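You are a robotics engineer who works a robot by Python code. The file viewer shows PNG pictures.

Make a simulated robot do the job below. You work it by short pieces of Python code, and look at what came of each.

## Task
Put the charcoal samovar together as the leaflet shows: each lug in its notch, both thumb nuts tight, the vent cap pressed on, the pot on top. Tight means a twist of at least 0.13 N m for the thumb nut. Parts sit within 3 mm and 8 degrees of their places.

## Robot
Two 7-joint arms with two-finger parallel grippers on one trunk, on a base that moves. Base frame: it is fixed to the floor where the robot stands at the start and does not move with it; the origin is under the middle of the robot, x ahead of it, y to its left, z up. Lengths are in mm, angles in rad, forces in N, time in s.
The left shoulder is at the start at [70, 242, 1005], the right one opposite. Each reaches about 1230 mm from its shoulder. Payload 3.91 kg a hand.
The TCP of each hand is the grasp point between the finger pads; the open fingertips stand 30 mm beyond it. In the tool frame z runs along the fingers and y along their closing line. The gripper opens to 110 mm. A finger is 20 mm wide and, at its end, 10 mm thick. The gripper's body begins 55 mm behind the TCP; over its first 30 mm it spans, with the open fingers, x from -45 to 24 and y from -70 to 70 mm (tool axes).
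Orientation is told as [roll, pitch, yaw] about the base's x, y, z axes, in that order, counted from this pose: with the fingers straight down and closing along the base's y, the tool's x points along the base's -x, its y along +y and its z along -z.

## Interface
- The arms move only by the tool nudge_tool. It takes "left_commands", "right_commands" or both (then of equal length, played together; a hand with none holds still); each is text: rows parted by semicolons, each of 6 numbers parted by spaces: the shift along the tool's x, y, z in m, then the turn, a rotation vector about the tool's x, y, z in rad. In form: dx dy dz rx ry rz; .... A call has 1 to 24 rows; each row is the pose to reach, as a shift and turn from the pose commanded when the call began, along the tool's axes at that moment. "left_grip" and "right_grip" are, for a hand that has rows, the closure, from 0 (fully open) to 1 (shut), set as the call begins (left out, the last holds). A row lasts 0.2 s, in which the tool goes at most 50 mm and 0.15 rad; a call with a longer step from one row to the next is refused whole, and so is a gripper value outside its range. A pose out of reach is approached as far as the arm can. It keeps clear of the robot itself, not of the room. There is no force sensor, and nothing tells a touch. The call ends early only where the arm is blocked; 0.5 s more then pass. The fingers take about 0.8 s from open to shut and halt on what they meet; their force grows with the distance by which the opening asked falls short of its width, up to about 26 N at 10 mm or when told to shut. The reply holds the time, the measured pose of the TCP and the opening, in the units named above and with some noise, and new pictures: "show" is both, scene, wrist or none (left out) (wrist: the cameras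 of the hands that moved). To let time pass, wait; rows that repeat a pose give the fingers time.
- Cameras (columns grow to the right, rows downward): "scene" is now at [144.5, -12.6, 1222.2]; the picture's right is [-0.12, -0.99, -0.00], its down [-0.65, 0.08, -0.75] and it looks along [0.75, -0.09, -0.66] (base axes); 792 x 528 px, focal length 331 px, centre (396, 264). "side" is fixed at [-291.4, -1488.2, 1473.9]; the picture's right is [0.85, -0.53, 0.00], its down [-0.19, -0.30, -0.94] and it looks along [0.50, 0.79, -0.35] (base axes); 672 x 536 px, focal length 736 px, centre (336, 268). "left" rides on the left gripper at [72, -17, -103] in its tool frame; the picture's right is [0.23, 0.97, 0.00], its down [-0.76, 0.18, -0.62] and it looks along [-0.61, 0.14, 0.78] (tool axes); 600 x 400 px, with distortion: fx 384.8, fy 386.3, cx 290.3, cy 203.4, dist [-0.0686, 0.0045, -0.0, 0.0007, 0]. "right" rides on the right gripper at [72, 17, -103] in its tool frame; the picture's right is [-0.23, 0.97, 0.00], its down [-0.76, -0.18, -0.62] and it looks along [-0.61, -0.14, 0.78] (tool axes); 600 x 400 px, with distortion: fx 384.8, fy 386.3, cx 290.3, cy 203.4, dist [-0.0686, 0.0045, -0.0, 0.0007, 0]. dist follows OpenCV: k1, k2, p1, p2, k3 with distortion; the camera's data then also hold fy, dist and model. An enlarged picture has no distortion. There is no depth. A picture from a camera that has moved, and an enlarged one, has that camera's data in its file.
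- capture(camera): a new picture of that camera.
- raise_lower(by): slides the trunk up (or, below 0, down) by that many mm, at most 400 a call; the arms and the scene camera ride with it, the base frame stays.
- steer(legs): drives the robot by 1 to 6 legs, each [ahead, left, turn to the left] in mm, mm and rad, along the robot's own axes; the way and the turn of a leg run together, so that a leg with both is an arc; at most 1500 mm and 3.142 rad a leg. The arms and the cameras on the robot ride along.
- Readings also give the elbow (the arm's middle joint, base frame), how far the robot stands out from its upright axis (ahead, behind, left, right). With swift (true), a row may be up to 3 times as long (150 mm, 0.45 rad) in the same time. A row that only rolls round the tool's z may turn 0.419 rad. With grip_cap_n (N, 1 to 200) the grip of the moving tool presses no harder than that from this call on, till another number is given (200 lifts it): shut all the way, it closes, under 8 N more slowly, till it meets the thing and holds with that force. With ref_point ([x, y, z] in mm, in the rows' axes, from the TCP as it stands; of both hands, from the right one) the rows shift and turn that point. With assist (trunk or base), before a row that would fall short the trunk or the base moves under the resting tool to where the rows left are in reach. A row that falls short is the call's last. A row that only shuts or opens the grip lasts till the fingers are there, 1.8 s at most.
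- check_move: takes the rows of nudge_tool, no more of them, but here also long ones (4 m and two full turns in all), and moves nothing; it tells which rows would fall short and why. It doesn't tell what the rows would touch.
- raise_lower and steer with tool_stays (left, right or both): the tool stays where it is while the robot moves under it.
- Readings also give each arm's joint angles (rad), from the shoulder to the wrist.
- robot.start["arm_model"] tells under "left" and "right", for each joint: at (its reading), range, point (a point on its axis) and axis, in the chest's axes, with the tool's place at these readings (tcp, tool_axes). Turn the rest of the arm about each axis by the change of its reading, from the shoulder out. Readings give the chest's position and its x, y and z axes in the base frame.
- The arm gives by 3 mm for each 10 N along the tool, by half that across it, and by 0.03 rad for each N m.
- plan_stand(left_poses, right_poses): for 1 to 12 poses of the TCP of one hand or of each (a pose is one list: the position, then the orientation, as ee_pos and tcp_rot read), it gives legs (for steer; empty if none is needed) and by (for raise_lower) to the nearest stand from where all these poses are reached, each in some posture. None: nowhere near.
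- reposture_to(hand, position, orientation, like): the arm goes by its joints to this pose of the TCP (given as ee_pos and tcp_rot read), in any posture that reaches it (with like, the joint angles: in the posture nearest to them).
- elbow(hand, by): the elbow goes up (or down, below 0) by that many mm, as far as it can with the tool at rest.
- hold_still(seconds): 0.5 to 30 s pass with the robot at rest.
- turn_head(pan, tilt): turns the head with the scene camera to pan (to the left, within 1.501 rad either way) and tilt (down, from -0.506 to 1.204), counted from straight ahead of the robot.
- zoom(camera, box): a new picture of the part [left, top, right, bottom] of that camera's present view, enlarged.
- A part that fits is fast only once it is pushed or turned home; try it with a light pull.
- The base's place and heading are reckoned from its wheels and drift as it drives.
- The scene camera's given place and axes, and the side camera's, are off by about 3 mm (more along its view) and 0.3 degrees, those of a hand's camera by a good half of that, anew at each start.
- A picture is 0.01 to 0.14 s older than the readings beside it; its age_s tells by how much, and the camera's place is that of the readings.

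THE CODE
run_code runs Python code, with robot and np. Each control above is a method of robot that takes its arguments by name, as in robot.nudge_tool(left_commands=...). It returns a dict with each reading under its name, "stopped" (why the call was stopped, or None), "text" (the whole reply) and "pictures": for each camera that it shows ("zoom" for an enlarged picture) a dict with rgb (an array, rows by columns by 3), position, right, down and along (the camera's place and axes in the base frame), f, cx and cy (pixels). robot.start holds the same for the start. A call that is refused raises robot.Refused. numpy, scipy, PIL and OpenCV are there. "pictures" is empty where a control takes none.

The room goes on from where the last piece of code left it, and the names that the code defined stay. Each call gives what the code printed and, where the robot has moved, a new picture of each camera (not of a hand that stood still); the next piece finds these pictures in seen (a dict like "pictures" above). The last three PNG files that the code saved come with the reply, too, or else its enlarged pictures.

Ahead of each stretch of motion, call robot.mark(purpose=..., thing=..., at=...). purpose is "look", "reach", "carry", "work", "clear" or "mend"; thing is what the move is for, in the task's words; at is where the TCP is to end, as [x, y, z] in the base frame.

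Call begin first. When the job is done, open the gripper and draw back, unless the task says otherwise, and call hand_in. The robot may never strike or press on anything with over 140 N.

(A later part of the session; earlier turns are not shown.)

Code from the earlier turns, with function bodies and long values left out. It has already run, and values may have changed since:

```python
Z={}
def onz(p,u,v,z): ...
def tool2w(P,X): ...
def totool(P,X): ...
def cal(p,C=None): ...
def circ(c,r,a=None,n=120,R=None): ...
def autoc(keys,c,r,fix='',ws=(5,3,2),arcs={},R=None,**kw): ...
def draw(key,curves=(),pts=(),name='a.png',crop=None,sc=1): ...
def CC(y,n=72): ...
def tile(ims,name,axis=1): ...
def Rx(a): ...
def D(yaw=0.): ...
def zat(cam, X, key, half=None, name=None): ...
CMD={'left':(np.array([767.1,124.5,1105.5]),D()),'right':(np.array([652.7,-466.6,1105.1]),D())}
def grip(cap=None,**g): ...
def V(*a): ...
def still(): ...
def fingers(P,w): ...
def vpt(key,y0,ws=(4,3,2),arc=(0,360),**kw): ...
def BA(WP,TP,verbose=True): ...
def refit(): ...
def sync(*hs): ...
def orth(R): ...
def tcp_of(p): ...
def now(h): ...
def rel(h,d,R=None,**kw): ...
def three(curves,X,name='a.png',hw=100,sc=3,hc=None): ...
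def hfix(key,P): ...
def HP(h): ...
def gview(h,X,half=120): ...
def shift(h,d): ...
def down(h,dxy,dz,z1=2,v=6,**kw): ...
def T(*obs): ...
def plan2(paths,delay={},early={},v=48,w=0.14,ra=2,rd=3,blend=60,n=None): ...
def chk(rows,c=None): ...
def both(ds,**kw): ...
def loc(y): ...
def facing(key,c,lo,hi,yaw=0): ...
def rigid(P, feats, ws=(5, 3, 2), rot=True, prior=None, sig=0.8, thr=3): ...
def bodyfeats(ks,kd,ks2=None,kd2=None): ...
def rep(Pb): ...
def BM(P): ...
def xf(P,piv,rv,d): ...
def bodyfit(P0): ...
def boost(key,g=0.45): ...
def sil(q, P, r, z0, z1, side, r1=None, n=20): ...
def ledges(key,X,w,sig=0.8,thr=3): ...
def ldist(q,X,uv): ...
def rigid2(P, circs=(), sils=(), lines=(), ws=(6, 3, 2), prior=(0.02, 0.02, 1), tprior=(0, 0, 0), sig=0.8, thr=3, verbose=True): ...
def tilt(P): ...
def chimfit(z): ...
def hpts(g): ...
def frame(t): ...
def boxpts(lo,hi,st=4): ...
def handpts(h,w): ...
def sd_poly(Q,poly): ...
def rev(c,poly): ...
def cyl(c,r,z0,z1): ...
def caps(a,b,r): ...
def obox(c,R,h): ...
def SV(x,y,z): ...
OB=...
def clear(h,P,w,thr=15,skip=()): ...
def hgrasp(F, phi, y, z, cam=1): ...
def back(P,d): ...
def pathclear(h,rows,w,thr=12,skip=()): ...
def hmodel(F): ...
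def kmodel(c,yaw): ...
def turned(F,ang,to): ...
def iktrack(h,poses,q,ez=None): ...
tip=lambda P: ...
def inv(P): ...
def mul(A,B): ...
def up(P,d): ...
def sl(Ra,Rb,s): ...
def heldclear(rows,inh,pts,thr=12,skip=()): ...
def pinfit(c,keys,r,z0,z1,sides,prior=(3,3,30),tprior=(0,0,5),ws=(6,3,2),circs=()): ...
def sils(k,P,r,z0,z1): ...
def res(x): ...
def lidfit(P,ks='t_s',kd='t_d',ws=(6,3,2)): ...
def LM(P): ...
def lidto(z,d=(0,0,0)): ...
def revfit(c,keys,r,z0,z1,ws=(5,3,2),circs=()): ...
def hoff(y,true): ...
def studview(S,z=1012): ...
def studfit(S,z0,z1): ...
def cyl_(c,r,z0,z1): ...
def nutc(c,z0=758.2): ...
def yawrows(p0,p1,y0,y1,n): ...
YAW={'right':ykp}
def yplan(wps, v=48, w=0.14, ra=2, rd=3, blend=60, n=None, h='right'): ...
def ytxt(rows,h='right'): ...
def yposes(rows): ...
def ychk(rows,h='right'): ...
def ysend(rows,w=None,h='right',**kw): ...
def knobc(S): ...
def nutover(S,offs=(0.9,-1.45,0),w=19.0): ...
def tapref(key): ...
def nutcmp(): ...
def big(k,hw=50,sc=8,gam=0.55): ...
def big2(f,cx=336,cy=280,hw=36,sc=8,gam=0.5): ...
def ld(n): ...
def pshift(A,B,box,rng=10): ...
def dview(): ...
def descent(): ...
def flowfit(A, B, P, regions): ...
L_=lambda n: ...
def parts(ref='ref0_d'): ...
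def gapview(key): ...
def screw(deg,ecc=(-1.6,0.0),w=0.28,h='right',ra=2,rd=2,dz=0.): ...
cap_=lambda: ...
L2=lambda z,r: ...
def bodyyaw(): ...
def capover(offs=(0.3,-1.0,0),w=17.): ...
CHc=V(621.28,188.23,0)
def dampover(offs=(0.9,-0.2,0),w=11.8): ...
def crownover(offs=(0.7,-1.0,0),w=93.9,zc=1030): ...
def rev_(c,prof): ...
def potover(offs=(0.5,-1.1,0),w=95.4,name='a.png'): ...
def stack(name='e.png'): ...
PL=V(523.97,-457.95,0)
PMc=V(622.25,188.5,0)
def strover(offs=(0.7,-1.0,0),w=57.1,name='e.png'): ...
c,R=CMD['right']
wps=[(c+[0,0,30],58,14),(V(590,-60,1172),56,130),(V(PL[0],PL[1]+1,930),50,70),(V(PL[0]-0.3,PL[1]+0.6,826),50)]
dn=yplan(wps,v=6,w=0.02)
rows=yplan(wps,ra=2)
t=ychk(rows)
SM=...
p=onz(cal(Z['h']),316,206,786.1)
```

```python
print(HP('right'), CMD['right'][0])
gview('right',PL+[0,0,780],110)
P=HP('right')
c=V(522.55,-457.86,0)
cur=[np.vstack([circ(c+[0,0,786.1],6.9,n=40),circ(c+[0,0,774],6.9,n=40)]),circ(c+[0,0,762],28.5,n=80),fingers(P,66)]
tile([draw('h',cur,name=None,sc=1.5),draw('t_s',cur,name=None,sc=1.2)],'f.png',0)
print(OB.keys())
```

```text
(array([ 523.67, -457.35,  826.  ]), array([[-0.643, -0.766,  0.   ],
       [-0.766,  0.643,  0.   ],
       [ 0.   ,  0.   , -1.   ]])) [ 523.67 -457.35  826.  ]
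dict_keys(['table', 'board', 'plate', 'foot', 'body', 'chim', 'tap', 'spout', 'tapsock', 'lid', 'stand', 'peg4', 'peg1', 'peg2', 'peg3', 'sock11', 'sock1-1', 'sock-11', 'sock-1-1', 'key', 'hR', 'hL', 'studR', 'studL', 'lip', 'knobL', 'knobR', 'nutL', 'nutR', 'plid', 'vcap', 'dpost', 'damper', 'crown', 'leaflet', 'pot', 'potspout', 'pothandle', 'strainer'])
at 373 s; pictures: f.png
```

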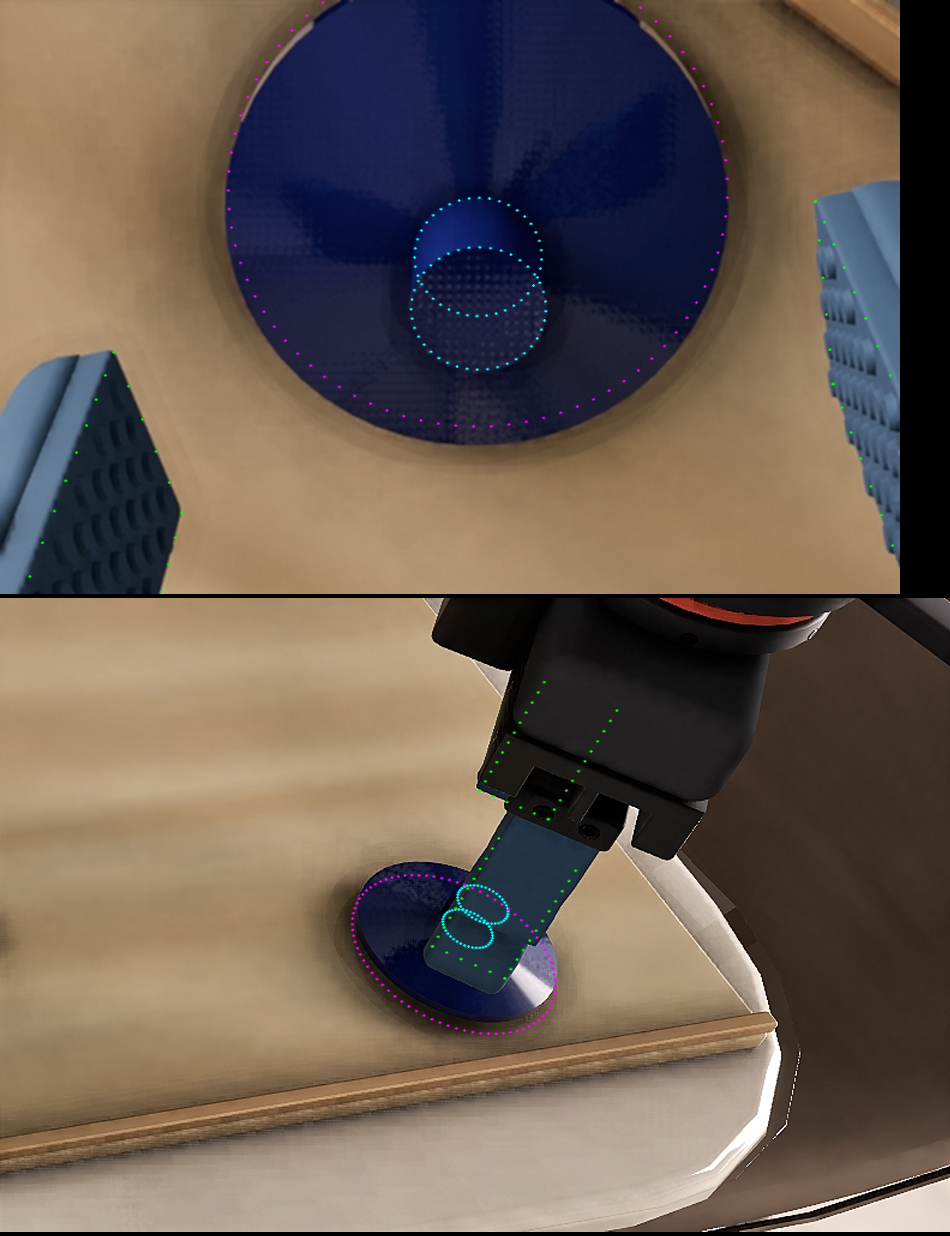

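```python
tg=V(522.6,-457.85,0)
robot.mark(purpose='reach',thing='pot lid',at=[float(tg[0]),float(tg[1]),806.])
ysend(yplan([(tg+[0,0,816],50,4),(tg+[0,0,806],50)],v=9),w=26)
r=grip(right=0,cap=12)
print(r['right_gripper_width'])
gview('right',tg+[0,0,778],110)
P=HP('right')
cur=[np.vstack([circ(tg+[0,0,786.1],6.9,n=40),circ(tg+[0,0,774],6.9,n=40)]),circ(tg+[0,0,766],28.5,n=80),fingers(P,13)]
tile([draw('h',cur,name=None,sc=1.5),draw('t_s',cur,name=None,sc=1.2)],'g.png',0)
```

```text
right rows 5 yaw 50.0 pos [ 523.3 -459.7  803.6] err [ 0.7 -1.8 -2.4] rot err [ 0.005  0.002 -0.002] w 37.9 q [ 1.54  1.47 -1.89  2.24  1.34 -1.29 -0.07]
right rows 1 pos [ 523.3 -459.5  803.5] err [ 0.7 -1.6 -2.5] rot err [ 0.005  0.002 -0.002] w 13.0 q [ 1.54  1.47 -1.89  2.24  1.34 -1.29 -0.07] el [156.3, -778.0, 1142.5]
13.0
at 376 s; pictures: scene, right, side, g.png
```

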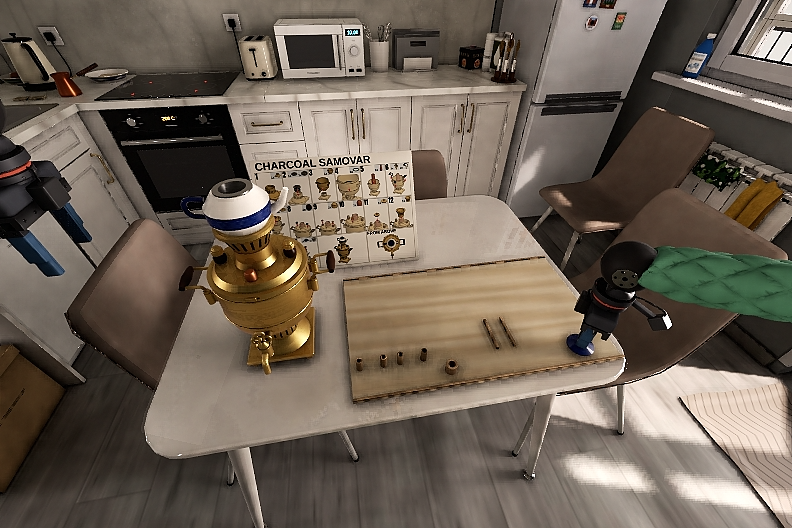

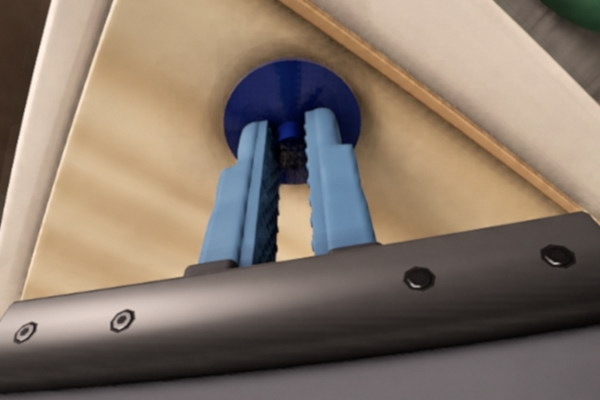

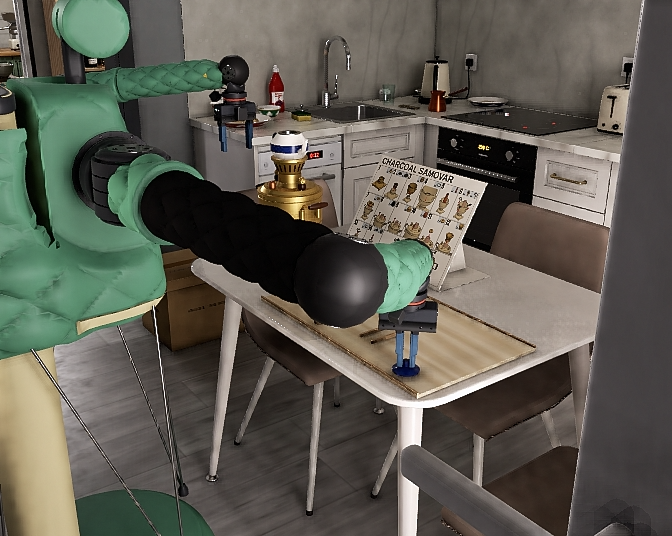

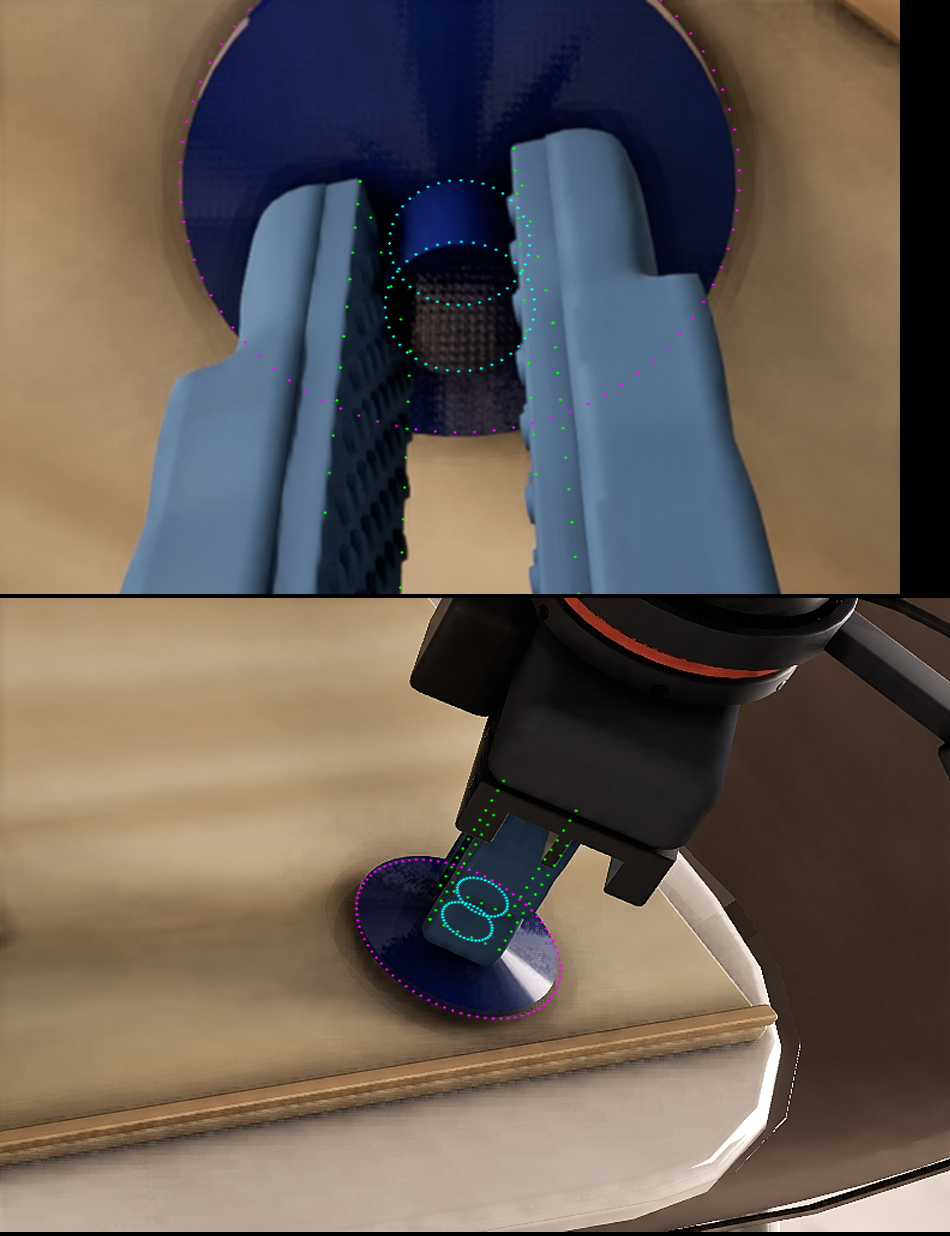

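```python
P=HP('right')
kt=onz(cal(Z['h']),459/1.5,311/1.5,786.1); print(kt)
PLt=totool(P,kt)[0]; print('knob top in tool',PLt)
print(SM,PMc)
OB.pop('plid',None)
c=CMD['right'][0].copy()
inw=(D(np.radians(58))@np.r_[PLt[:2],0]); print(inw)
tgt=V(622.6,188.15,1180)-inw+V(-0.8,1.1,0); print(tgt)
rows=yplan([(c+[0,0,140],50,70),(V(612,-40,1205),54,150),(tgt+[0,0,20],58,16),(tgt,58)])
for x,y in rows: print(x.round(1),round(np.degrees(y),1))
print(ychk(rows)); print(pathclear('right',yposes(rows),13))
```

```text
[ 522.892 -457.657  786.1  ]
knob top in tool [-0.336 -0.1   19.9  ]
(array([ 623.02 ,  187.866, 1128.008,   20.167]), 0.26, 168) [622.25 188.5    0.  ]
[0.263 0.232 0.   ]
[ 621.537  189.018 1180.   ]
[ 522.6 -457.8  822.1] 50.0
[ 522.6 -457.8  861.1] 50.0
[ 523.3 -454.6  906.8] 50.0
[ 527.2 -436.3  948.4] 50.2
[ 534.2 -403.6  979.5] 50.5
[ 542.4 -365.2 1003.4] 50.9
[ 550.6 -326.8 1027.2] 51.3
[ 558.9 -288.4 1051. ] 51.6
[ 567.1 -250.  1074.9] 52.0
[ 575.3 -211.5 1098.7] 52.4
[ 583.5 -173.1 1122.5] 52.7
[ 591.5 -134.2 1145.5] 53.1
[ 598.9  -93.5 1165.6] 53.6
[ 605.3  -51.2 1182.2] 54.1
[ 610.7   -7.2 1194.3] 54.7
[ 614.7   38.  1201.3] 55.4
[ 617.2   83.8 1202.3] 56.2
[ 619.1  129.7 1201.3] 57.0
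[ 620.7  169.5 1200.4] 57.7
[ 621.5  188.5 1189.2] 58.0
[ 621.5  189.  1180. ] 58.0
every row is in reach
{}
at 376 s; pictures: scene, side
```

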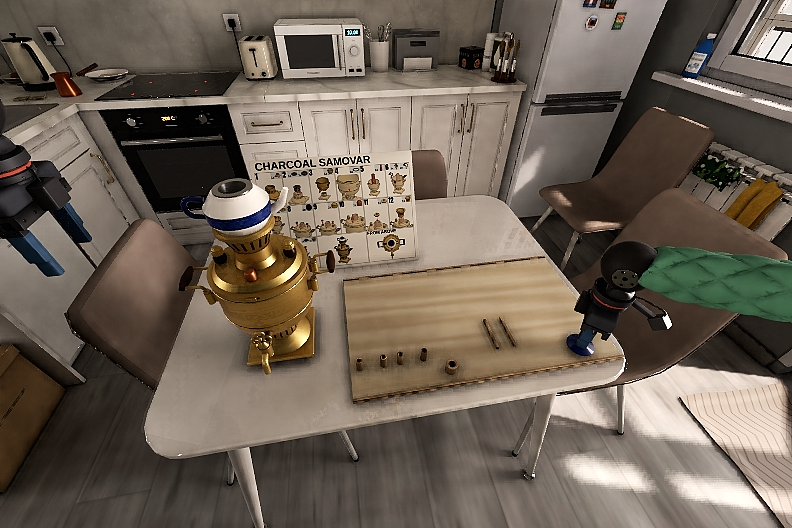

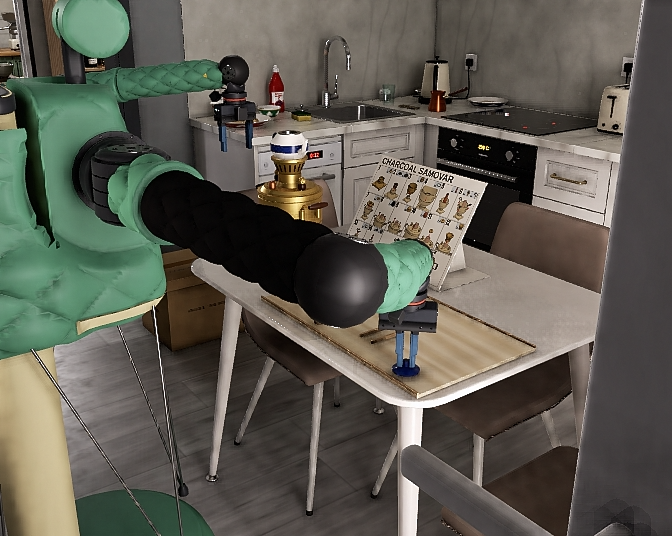

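```python
tgt[2]=1182
rows=yplan([(c+[0,0,140],50,70),(V(612,-40,1207),54,150),(tgt+[0,0,20],58,16),(tgt,58)])
robot.mark(purpose='carry',thing='pot lid',at=[float(tgt[0]),float(tgt[1]),1170.])
r=ysend(rows)
def lidover(offs=(0.8,-1.1,0),w=13,name='e.png'):
    gview('right',PMc+[0,0,1135],150); zat('scene',PMc+[0,0,1140],'t_s',66)
    P=(CMD['right'][0]+np.array(offs),CMD['right'][1]); hfix('h',P); kt=tool2w(P,PLt[None])[0]; print('knob top model',kt)
    cur=[np.vstack([circ(kt,6.9,n=30),circ(kt-[0,0,20.1],28.5,n=70),circ(kt-[0,0,27.9],19,n=50)]),np.vstack([circ(PMc+[0,0,1125.55],31,n=70),circ(V(622.8,188.0,1128.2),20.1,n=60),circ(V(622.8,188.0,1128.2),28.9,n=60)]),fingers(P,w)]
    tile([draw('h',cur,name=None,sc=1.5),draw('t_s',cur,name=None,sc=2,crop=[170,90,620,430])],name,0)
lidover(name='e.png')
```

```text
right rows 21 yaw 58.0 pos [ 621.7  187.  1180.7] err [ 0.2 -2.  -1.3] rot err [ 0.     0.004 -0.003] w 13.0 q [ 1.99  0.21 -1.59  1.75  1.98 -1.56  0.53]
knob top model [ 622.6   188.15 1162.1 ]
at 381 s; pictures: scene, right, side, e.png
```

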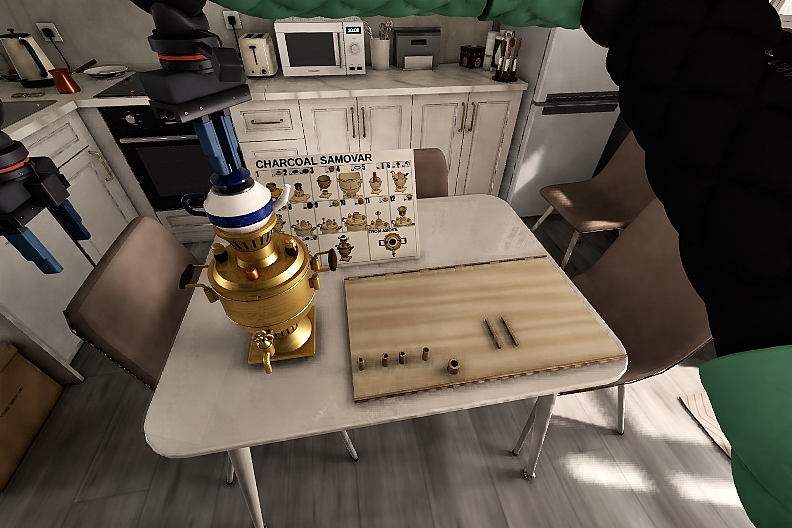

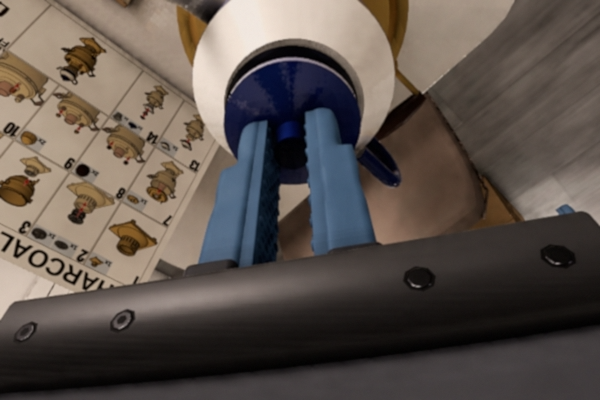

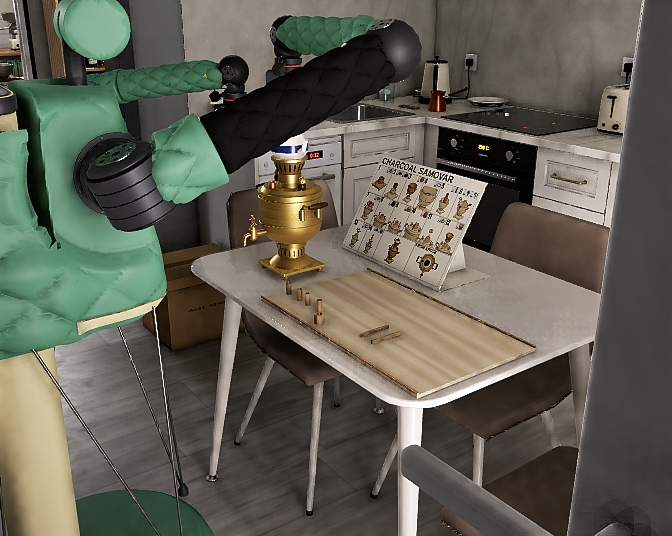

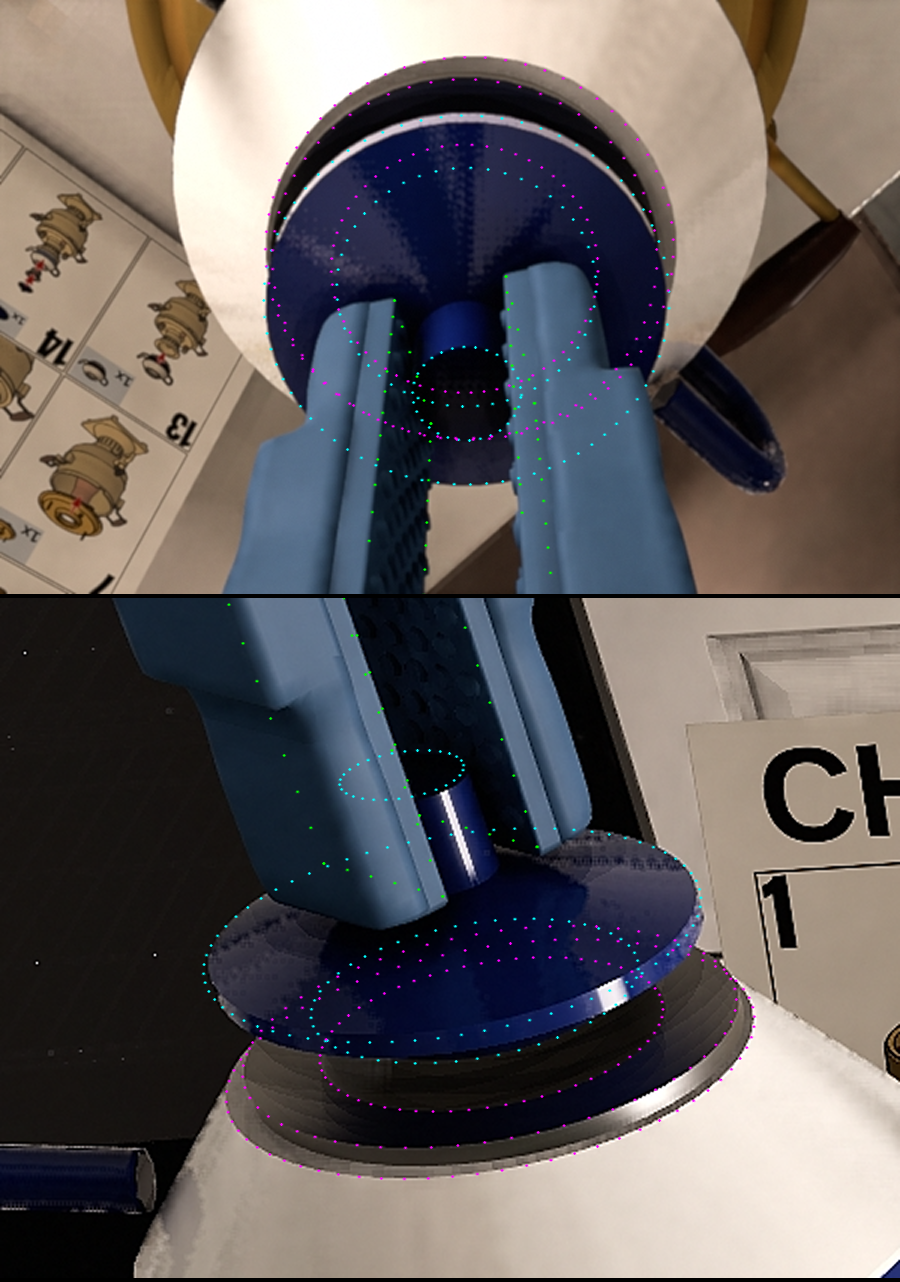

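```python
c=CMD['right'][0].copy()
r=ysend(yplan([(V(c[0]-0.1,c[1],1170.4),58)],v=5,ra=1,rd=2))
lidover(name='f.png')
```

```text
right rows 4 yaw 58.0 pos [ 622.4  187.2 1168.9] err [ 1.  -1.8 -1.5] rot err [ 0.     0.004 -0.003] w 13.0 q [ 1.97  0.21 -1.6   1.76  1.96 -1.55  0.53]
knob top model [ 622.5   188.15 1150.5 ]
at 382 s; pictures: scene, right, side, f.png
```

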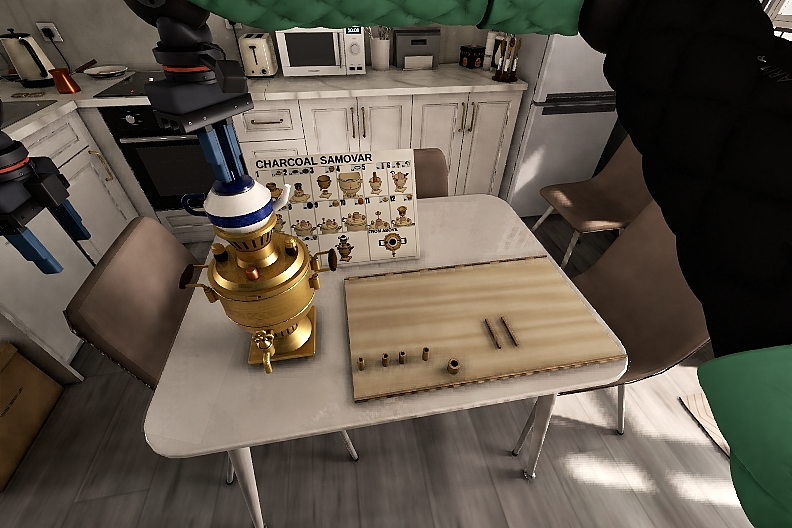

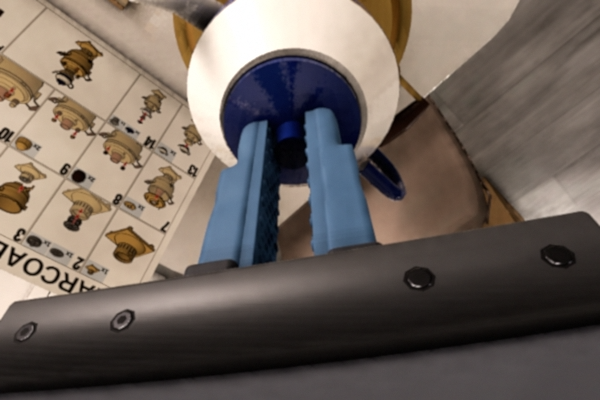

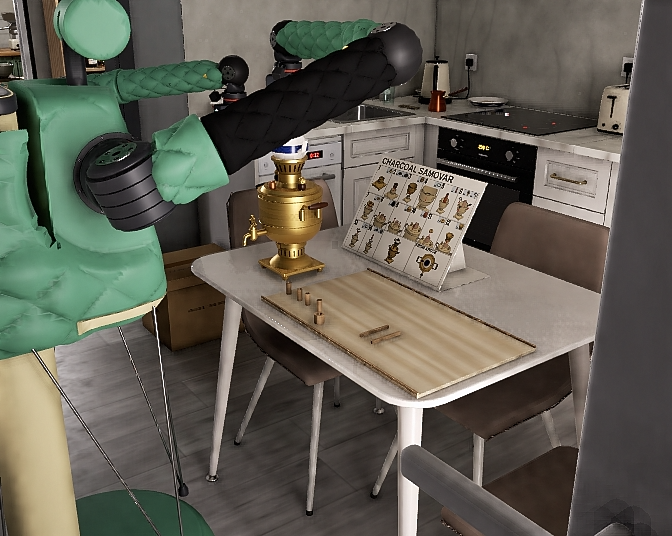

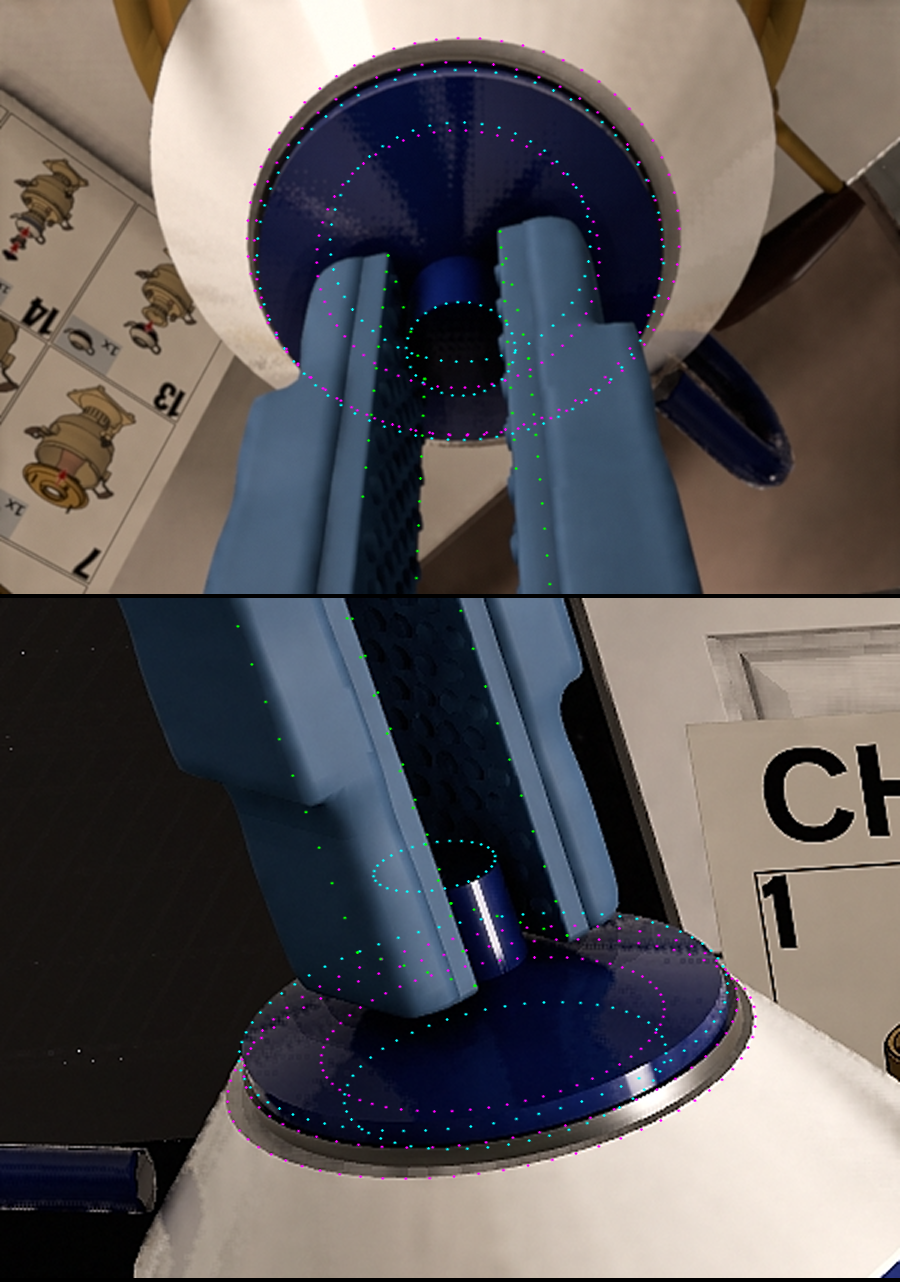

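```python
a=robot.zoom(camera='scene',box=[205,170,259,206])['pictures']['zoom']['rgb']
b=robot.zoom(camera='right',box=[60,60,240,180])['pictures']['zoom']['rgb']
from PIL import Image
A=Image.fromarray(a); B=Image.fromarray(b).rotate(180)
im=Image.new('RGB',(max(A.width,B.width),A.height+B.height)); im.paste(A,(0,0)); im.paste(B,(0,A.height)); im.save('g.png')
```

```text
at 382 s; pictures: g.png
```

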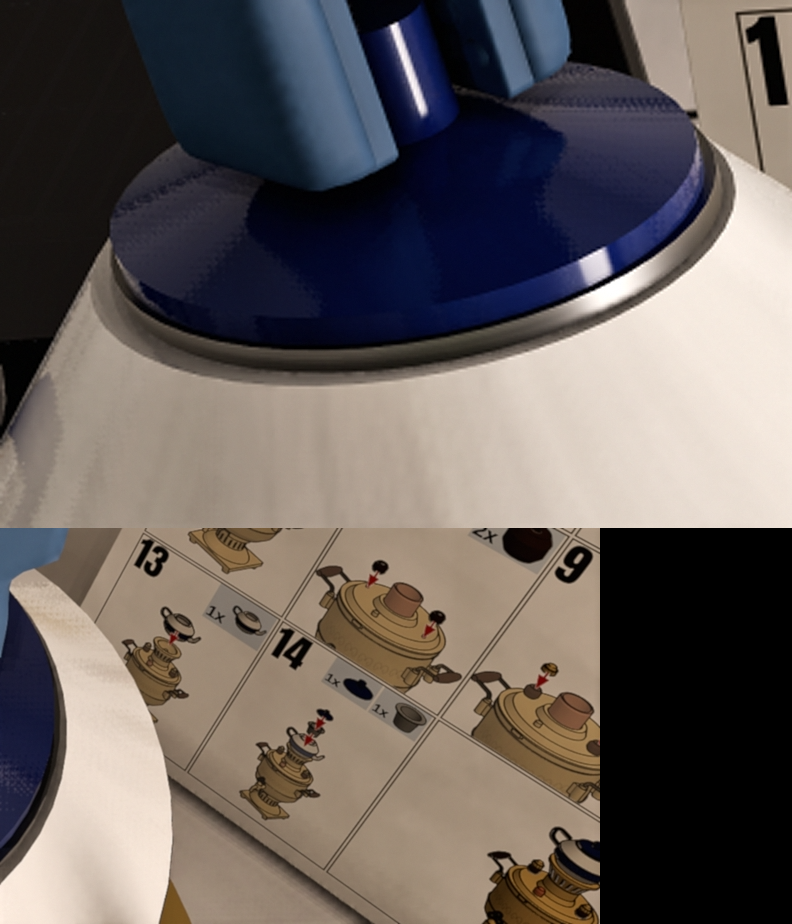

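```python
c=CMD['right'][0].copy()
end=V(520,-150,1150)
robot.mark(purpose='clear',thing='pot lid',at=[float(x) for x in end])
r=grip(right=26)
rows=yplan([(c+[0,0,48],58,22),(V(590,40,1222),54,80),(end,45)],v=44)
for x,y in rows: print(x.round(1),round(np.degrees(y),1))
print(ychk(rows)); print(pathclear('right',yposes(rows),90))
lidover(w=26,name='e.png')
```

```text
right rows 1 pos [ 622.5  187.5 1168.4] err [ 1.1 -1.5 -2. ] rot err [-0.     0.007 -0.003] w 26.1 q [ 1.97  0.21 -1.6   1.76  1.96 -1.55  0.53] el [559.6, -316.2, 1359.3]
[ 621.4  189.  1184.9] 58.0
[ 619.4  179.2 1216.3] 57.7
[ 610.9  139.1 1219.6] 56.7
[ 602.3   98.7 1220.3] 55.6
[ 592.3   58.7 1217.5] 54.3
[ 581.    19.5 1210.5] 52.8
[ 568.4  -18.3 1199.7] 51.2
[ 555.  -55. 1186.] 49.5
[ 541.5  -91.5 1172.2] 47.8
[ 529.9 -123.2 1160.2] 46.3
[ 522.7 -142.7 1152.8] 45.3
[ 520. -150. 1150.] 45.0
every row is in reach
{}
knob top model [ 622.5   188.15 1150.5 ]
at 383 s; pictures: scene, right, side, e.png
```

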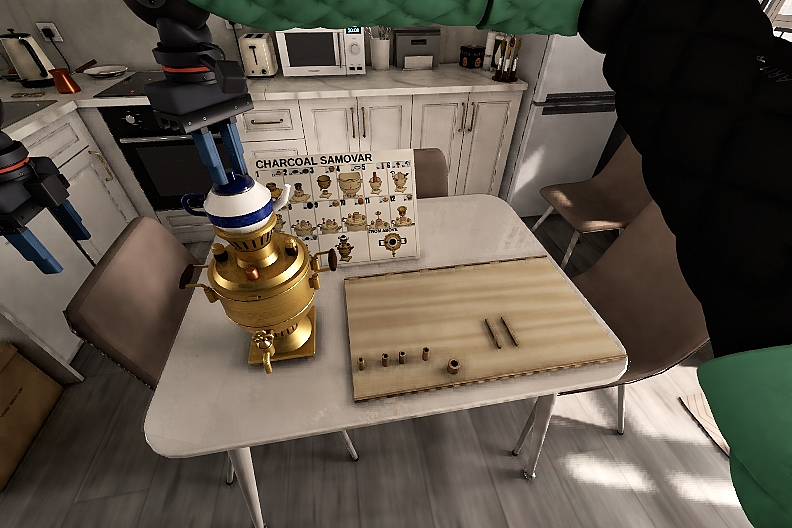

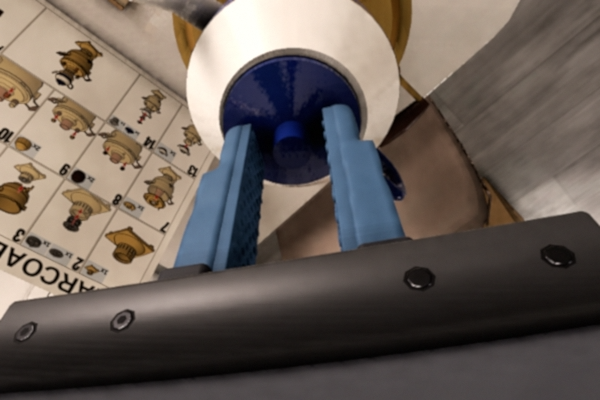

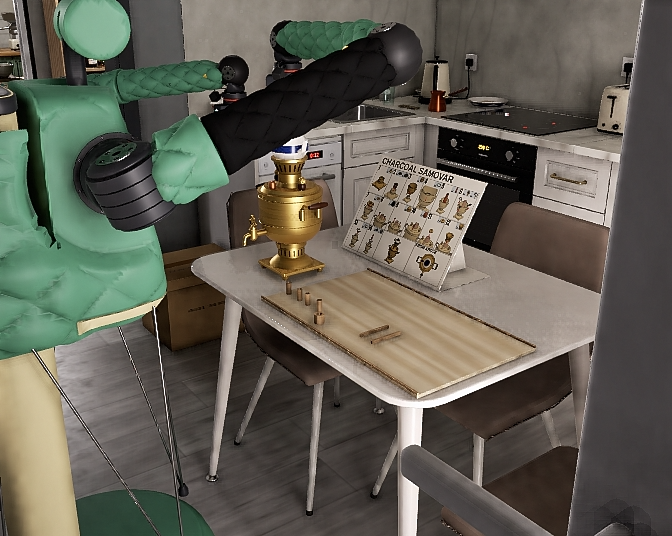

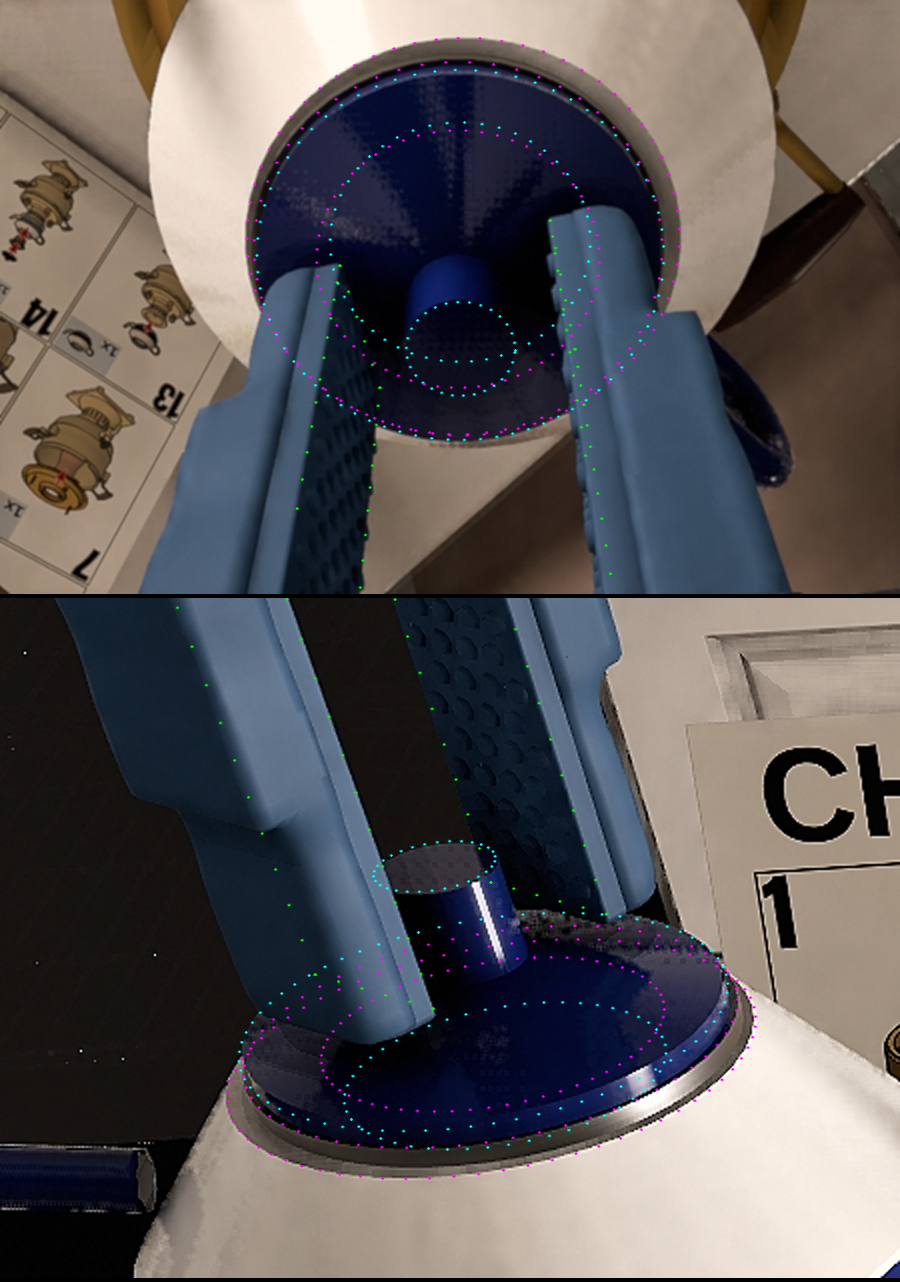

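```python
zat('side',CHc+[0,0,910],'fin_low',80)
Image.fromarray(Z['fin_low']['rgb']).resize((1008,804),Image.LANCZOS).save('f.png')
r=ysend(rows,w=110)
zat('scene',CHc+[0,0,1090],'fin_top',72); zat('scene',CHc+[0,0,930],'fin_mid',125)
tile([Z['fin_top']['rgb'],Z['fin_mid']['rgb']],'g.png',0) if False else None
A=Image.fromarray(Z['fin_top']['rgb']); B=Image.fromarray(Z['fin_mid']['rgb'])
im=Image.new('RGB',(A.width,A.height+B.height)); im.paste(A,(0,0)); im.paste(B,(0,A.height)); im.save('g.png')
```

```text
right rows 12 yaw 45.0 pos [ 519.  -152.3 1147.8] err [-1.  -2.3 -2.2] rot err [ 0.003 -0.001  0.001] w 109.6 q [ 2.02  0.9  -1.62  2.32  1.97 -1.6   0.63]
at 386 s; pictures: scene, right, side, f.png, g.png
```

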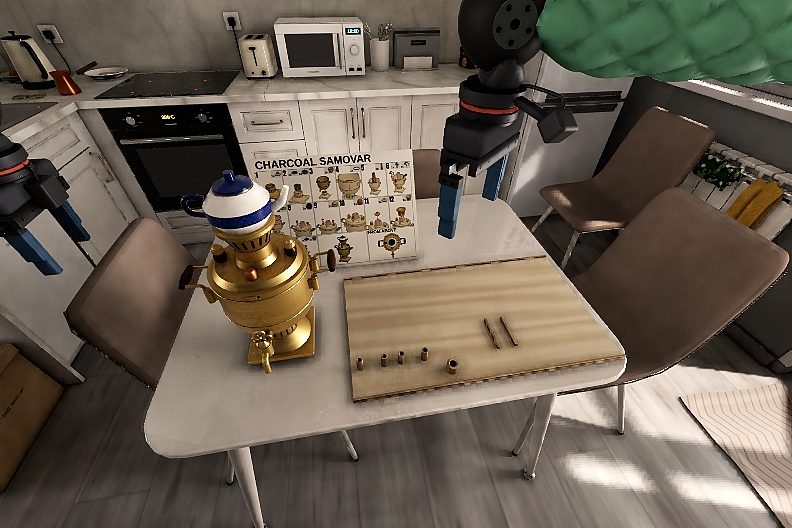

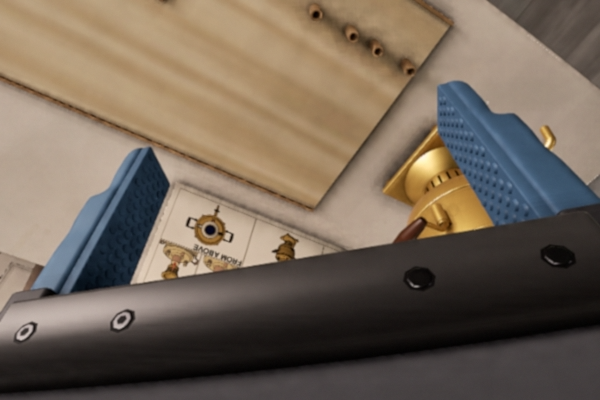

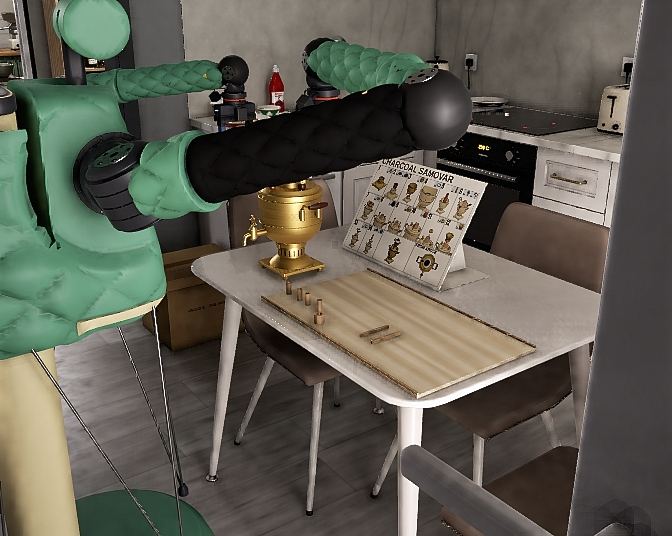

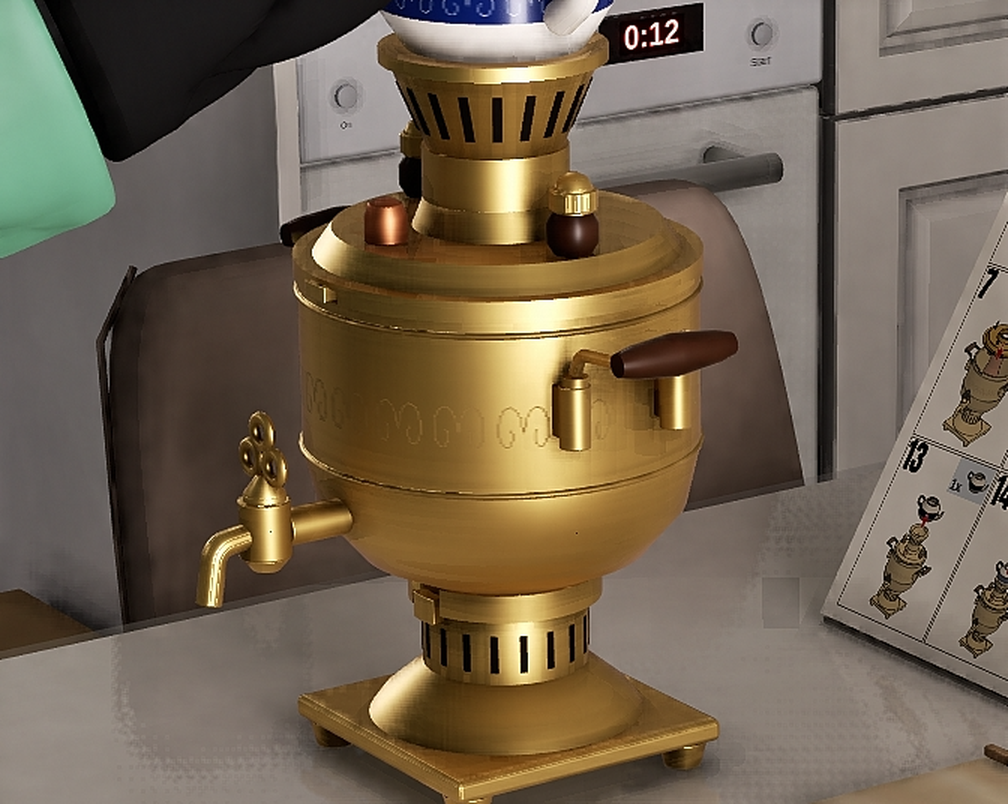

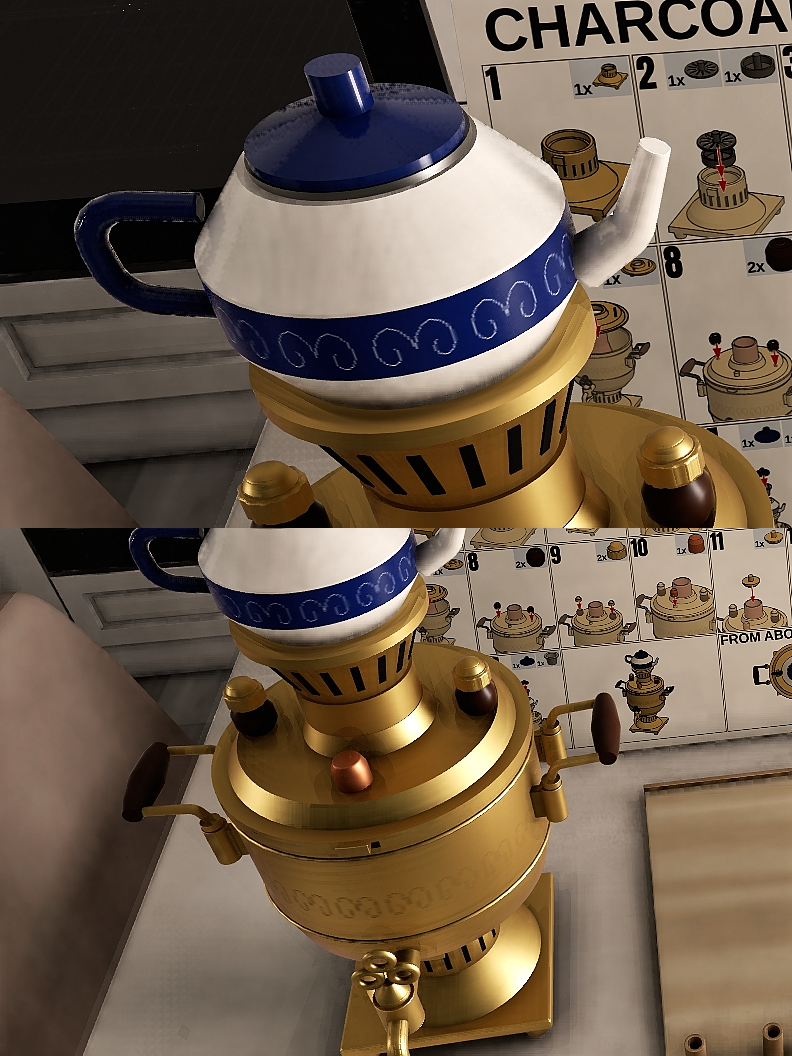

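```python
stack('e.png')
a=robot.zoom(camera='scene',box=[322,222,418,270])['pictures']['zoom']['rgb']
b=robot.zoom(camera='right',box=[165,195,315,275])['pictures']['zoom']['rgb']
A=Image.fromarray(a); B=Image.fromarray(b).rotate(180)
im=Image.new('RGB',(max(A.width,B.width),A.height+B.height)); im.paste(A,(0,0)); im.paste(B,(0,A.height)); im.save('f.png')
```

```text
at 386 s; pictures: e.png, f.png
```

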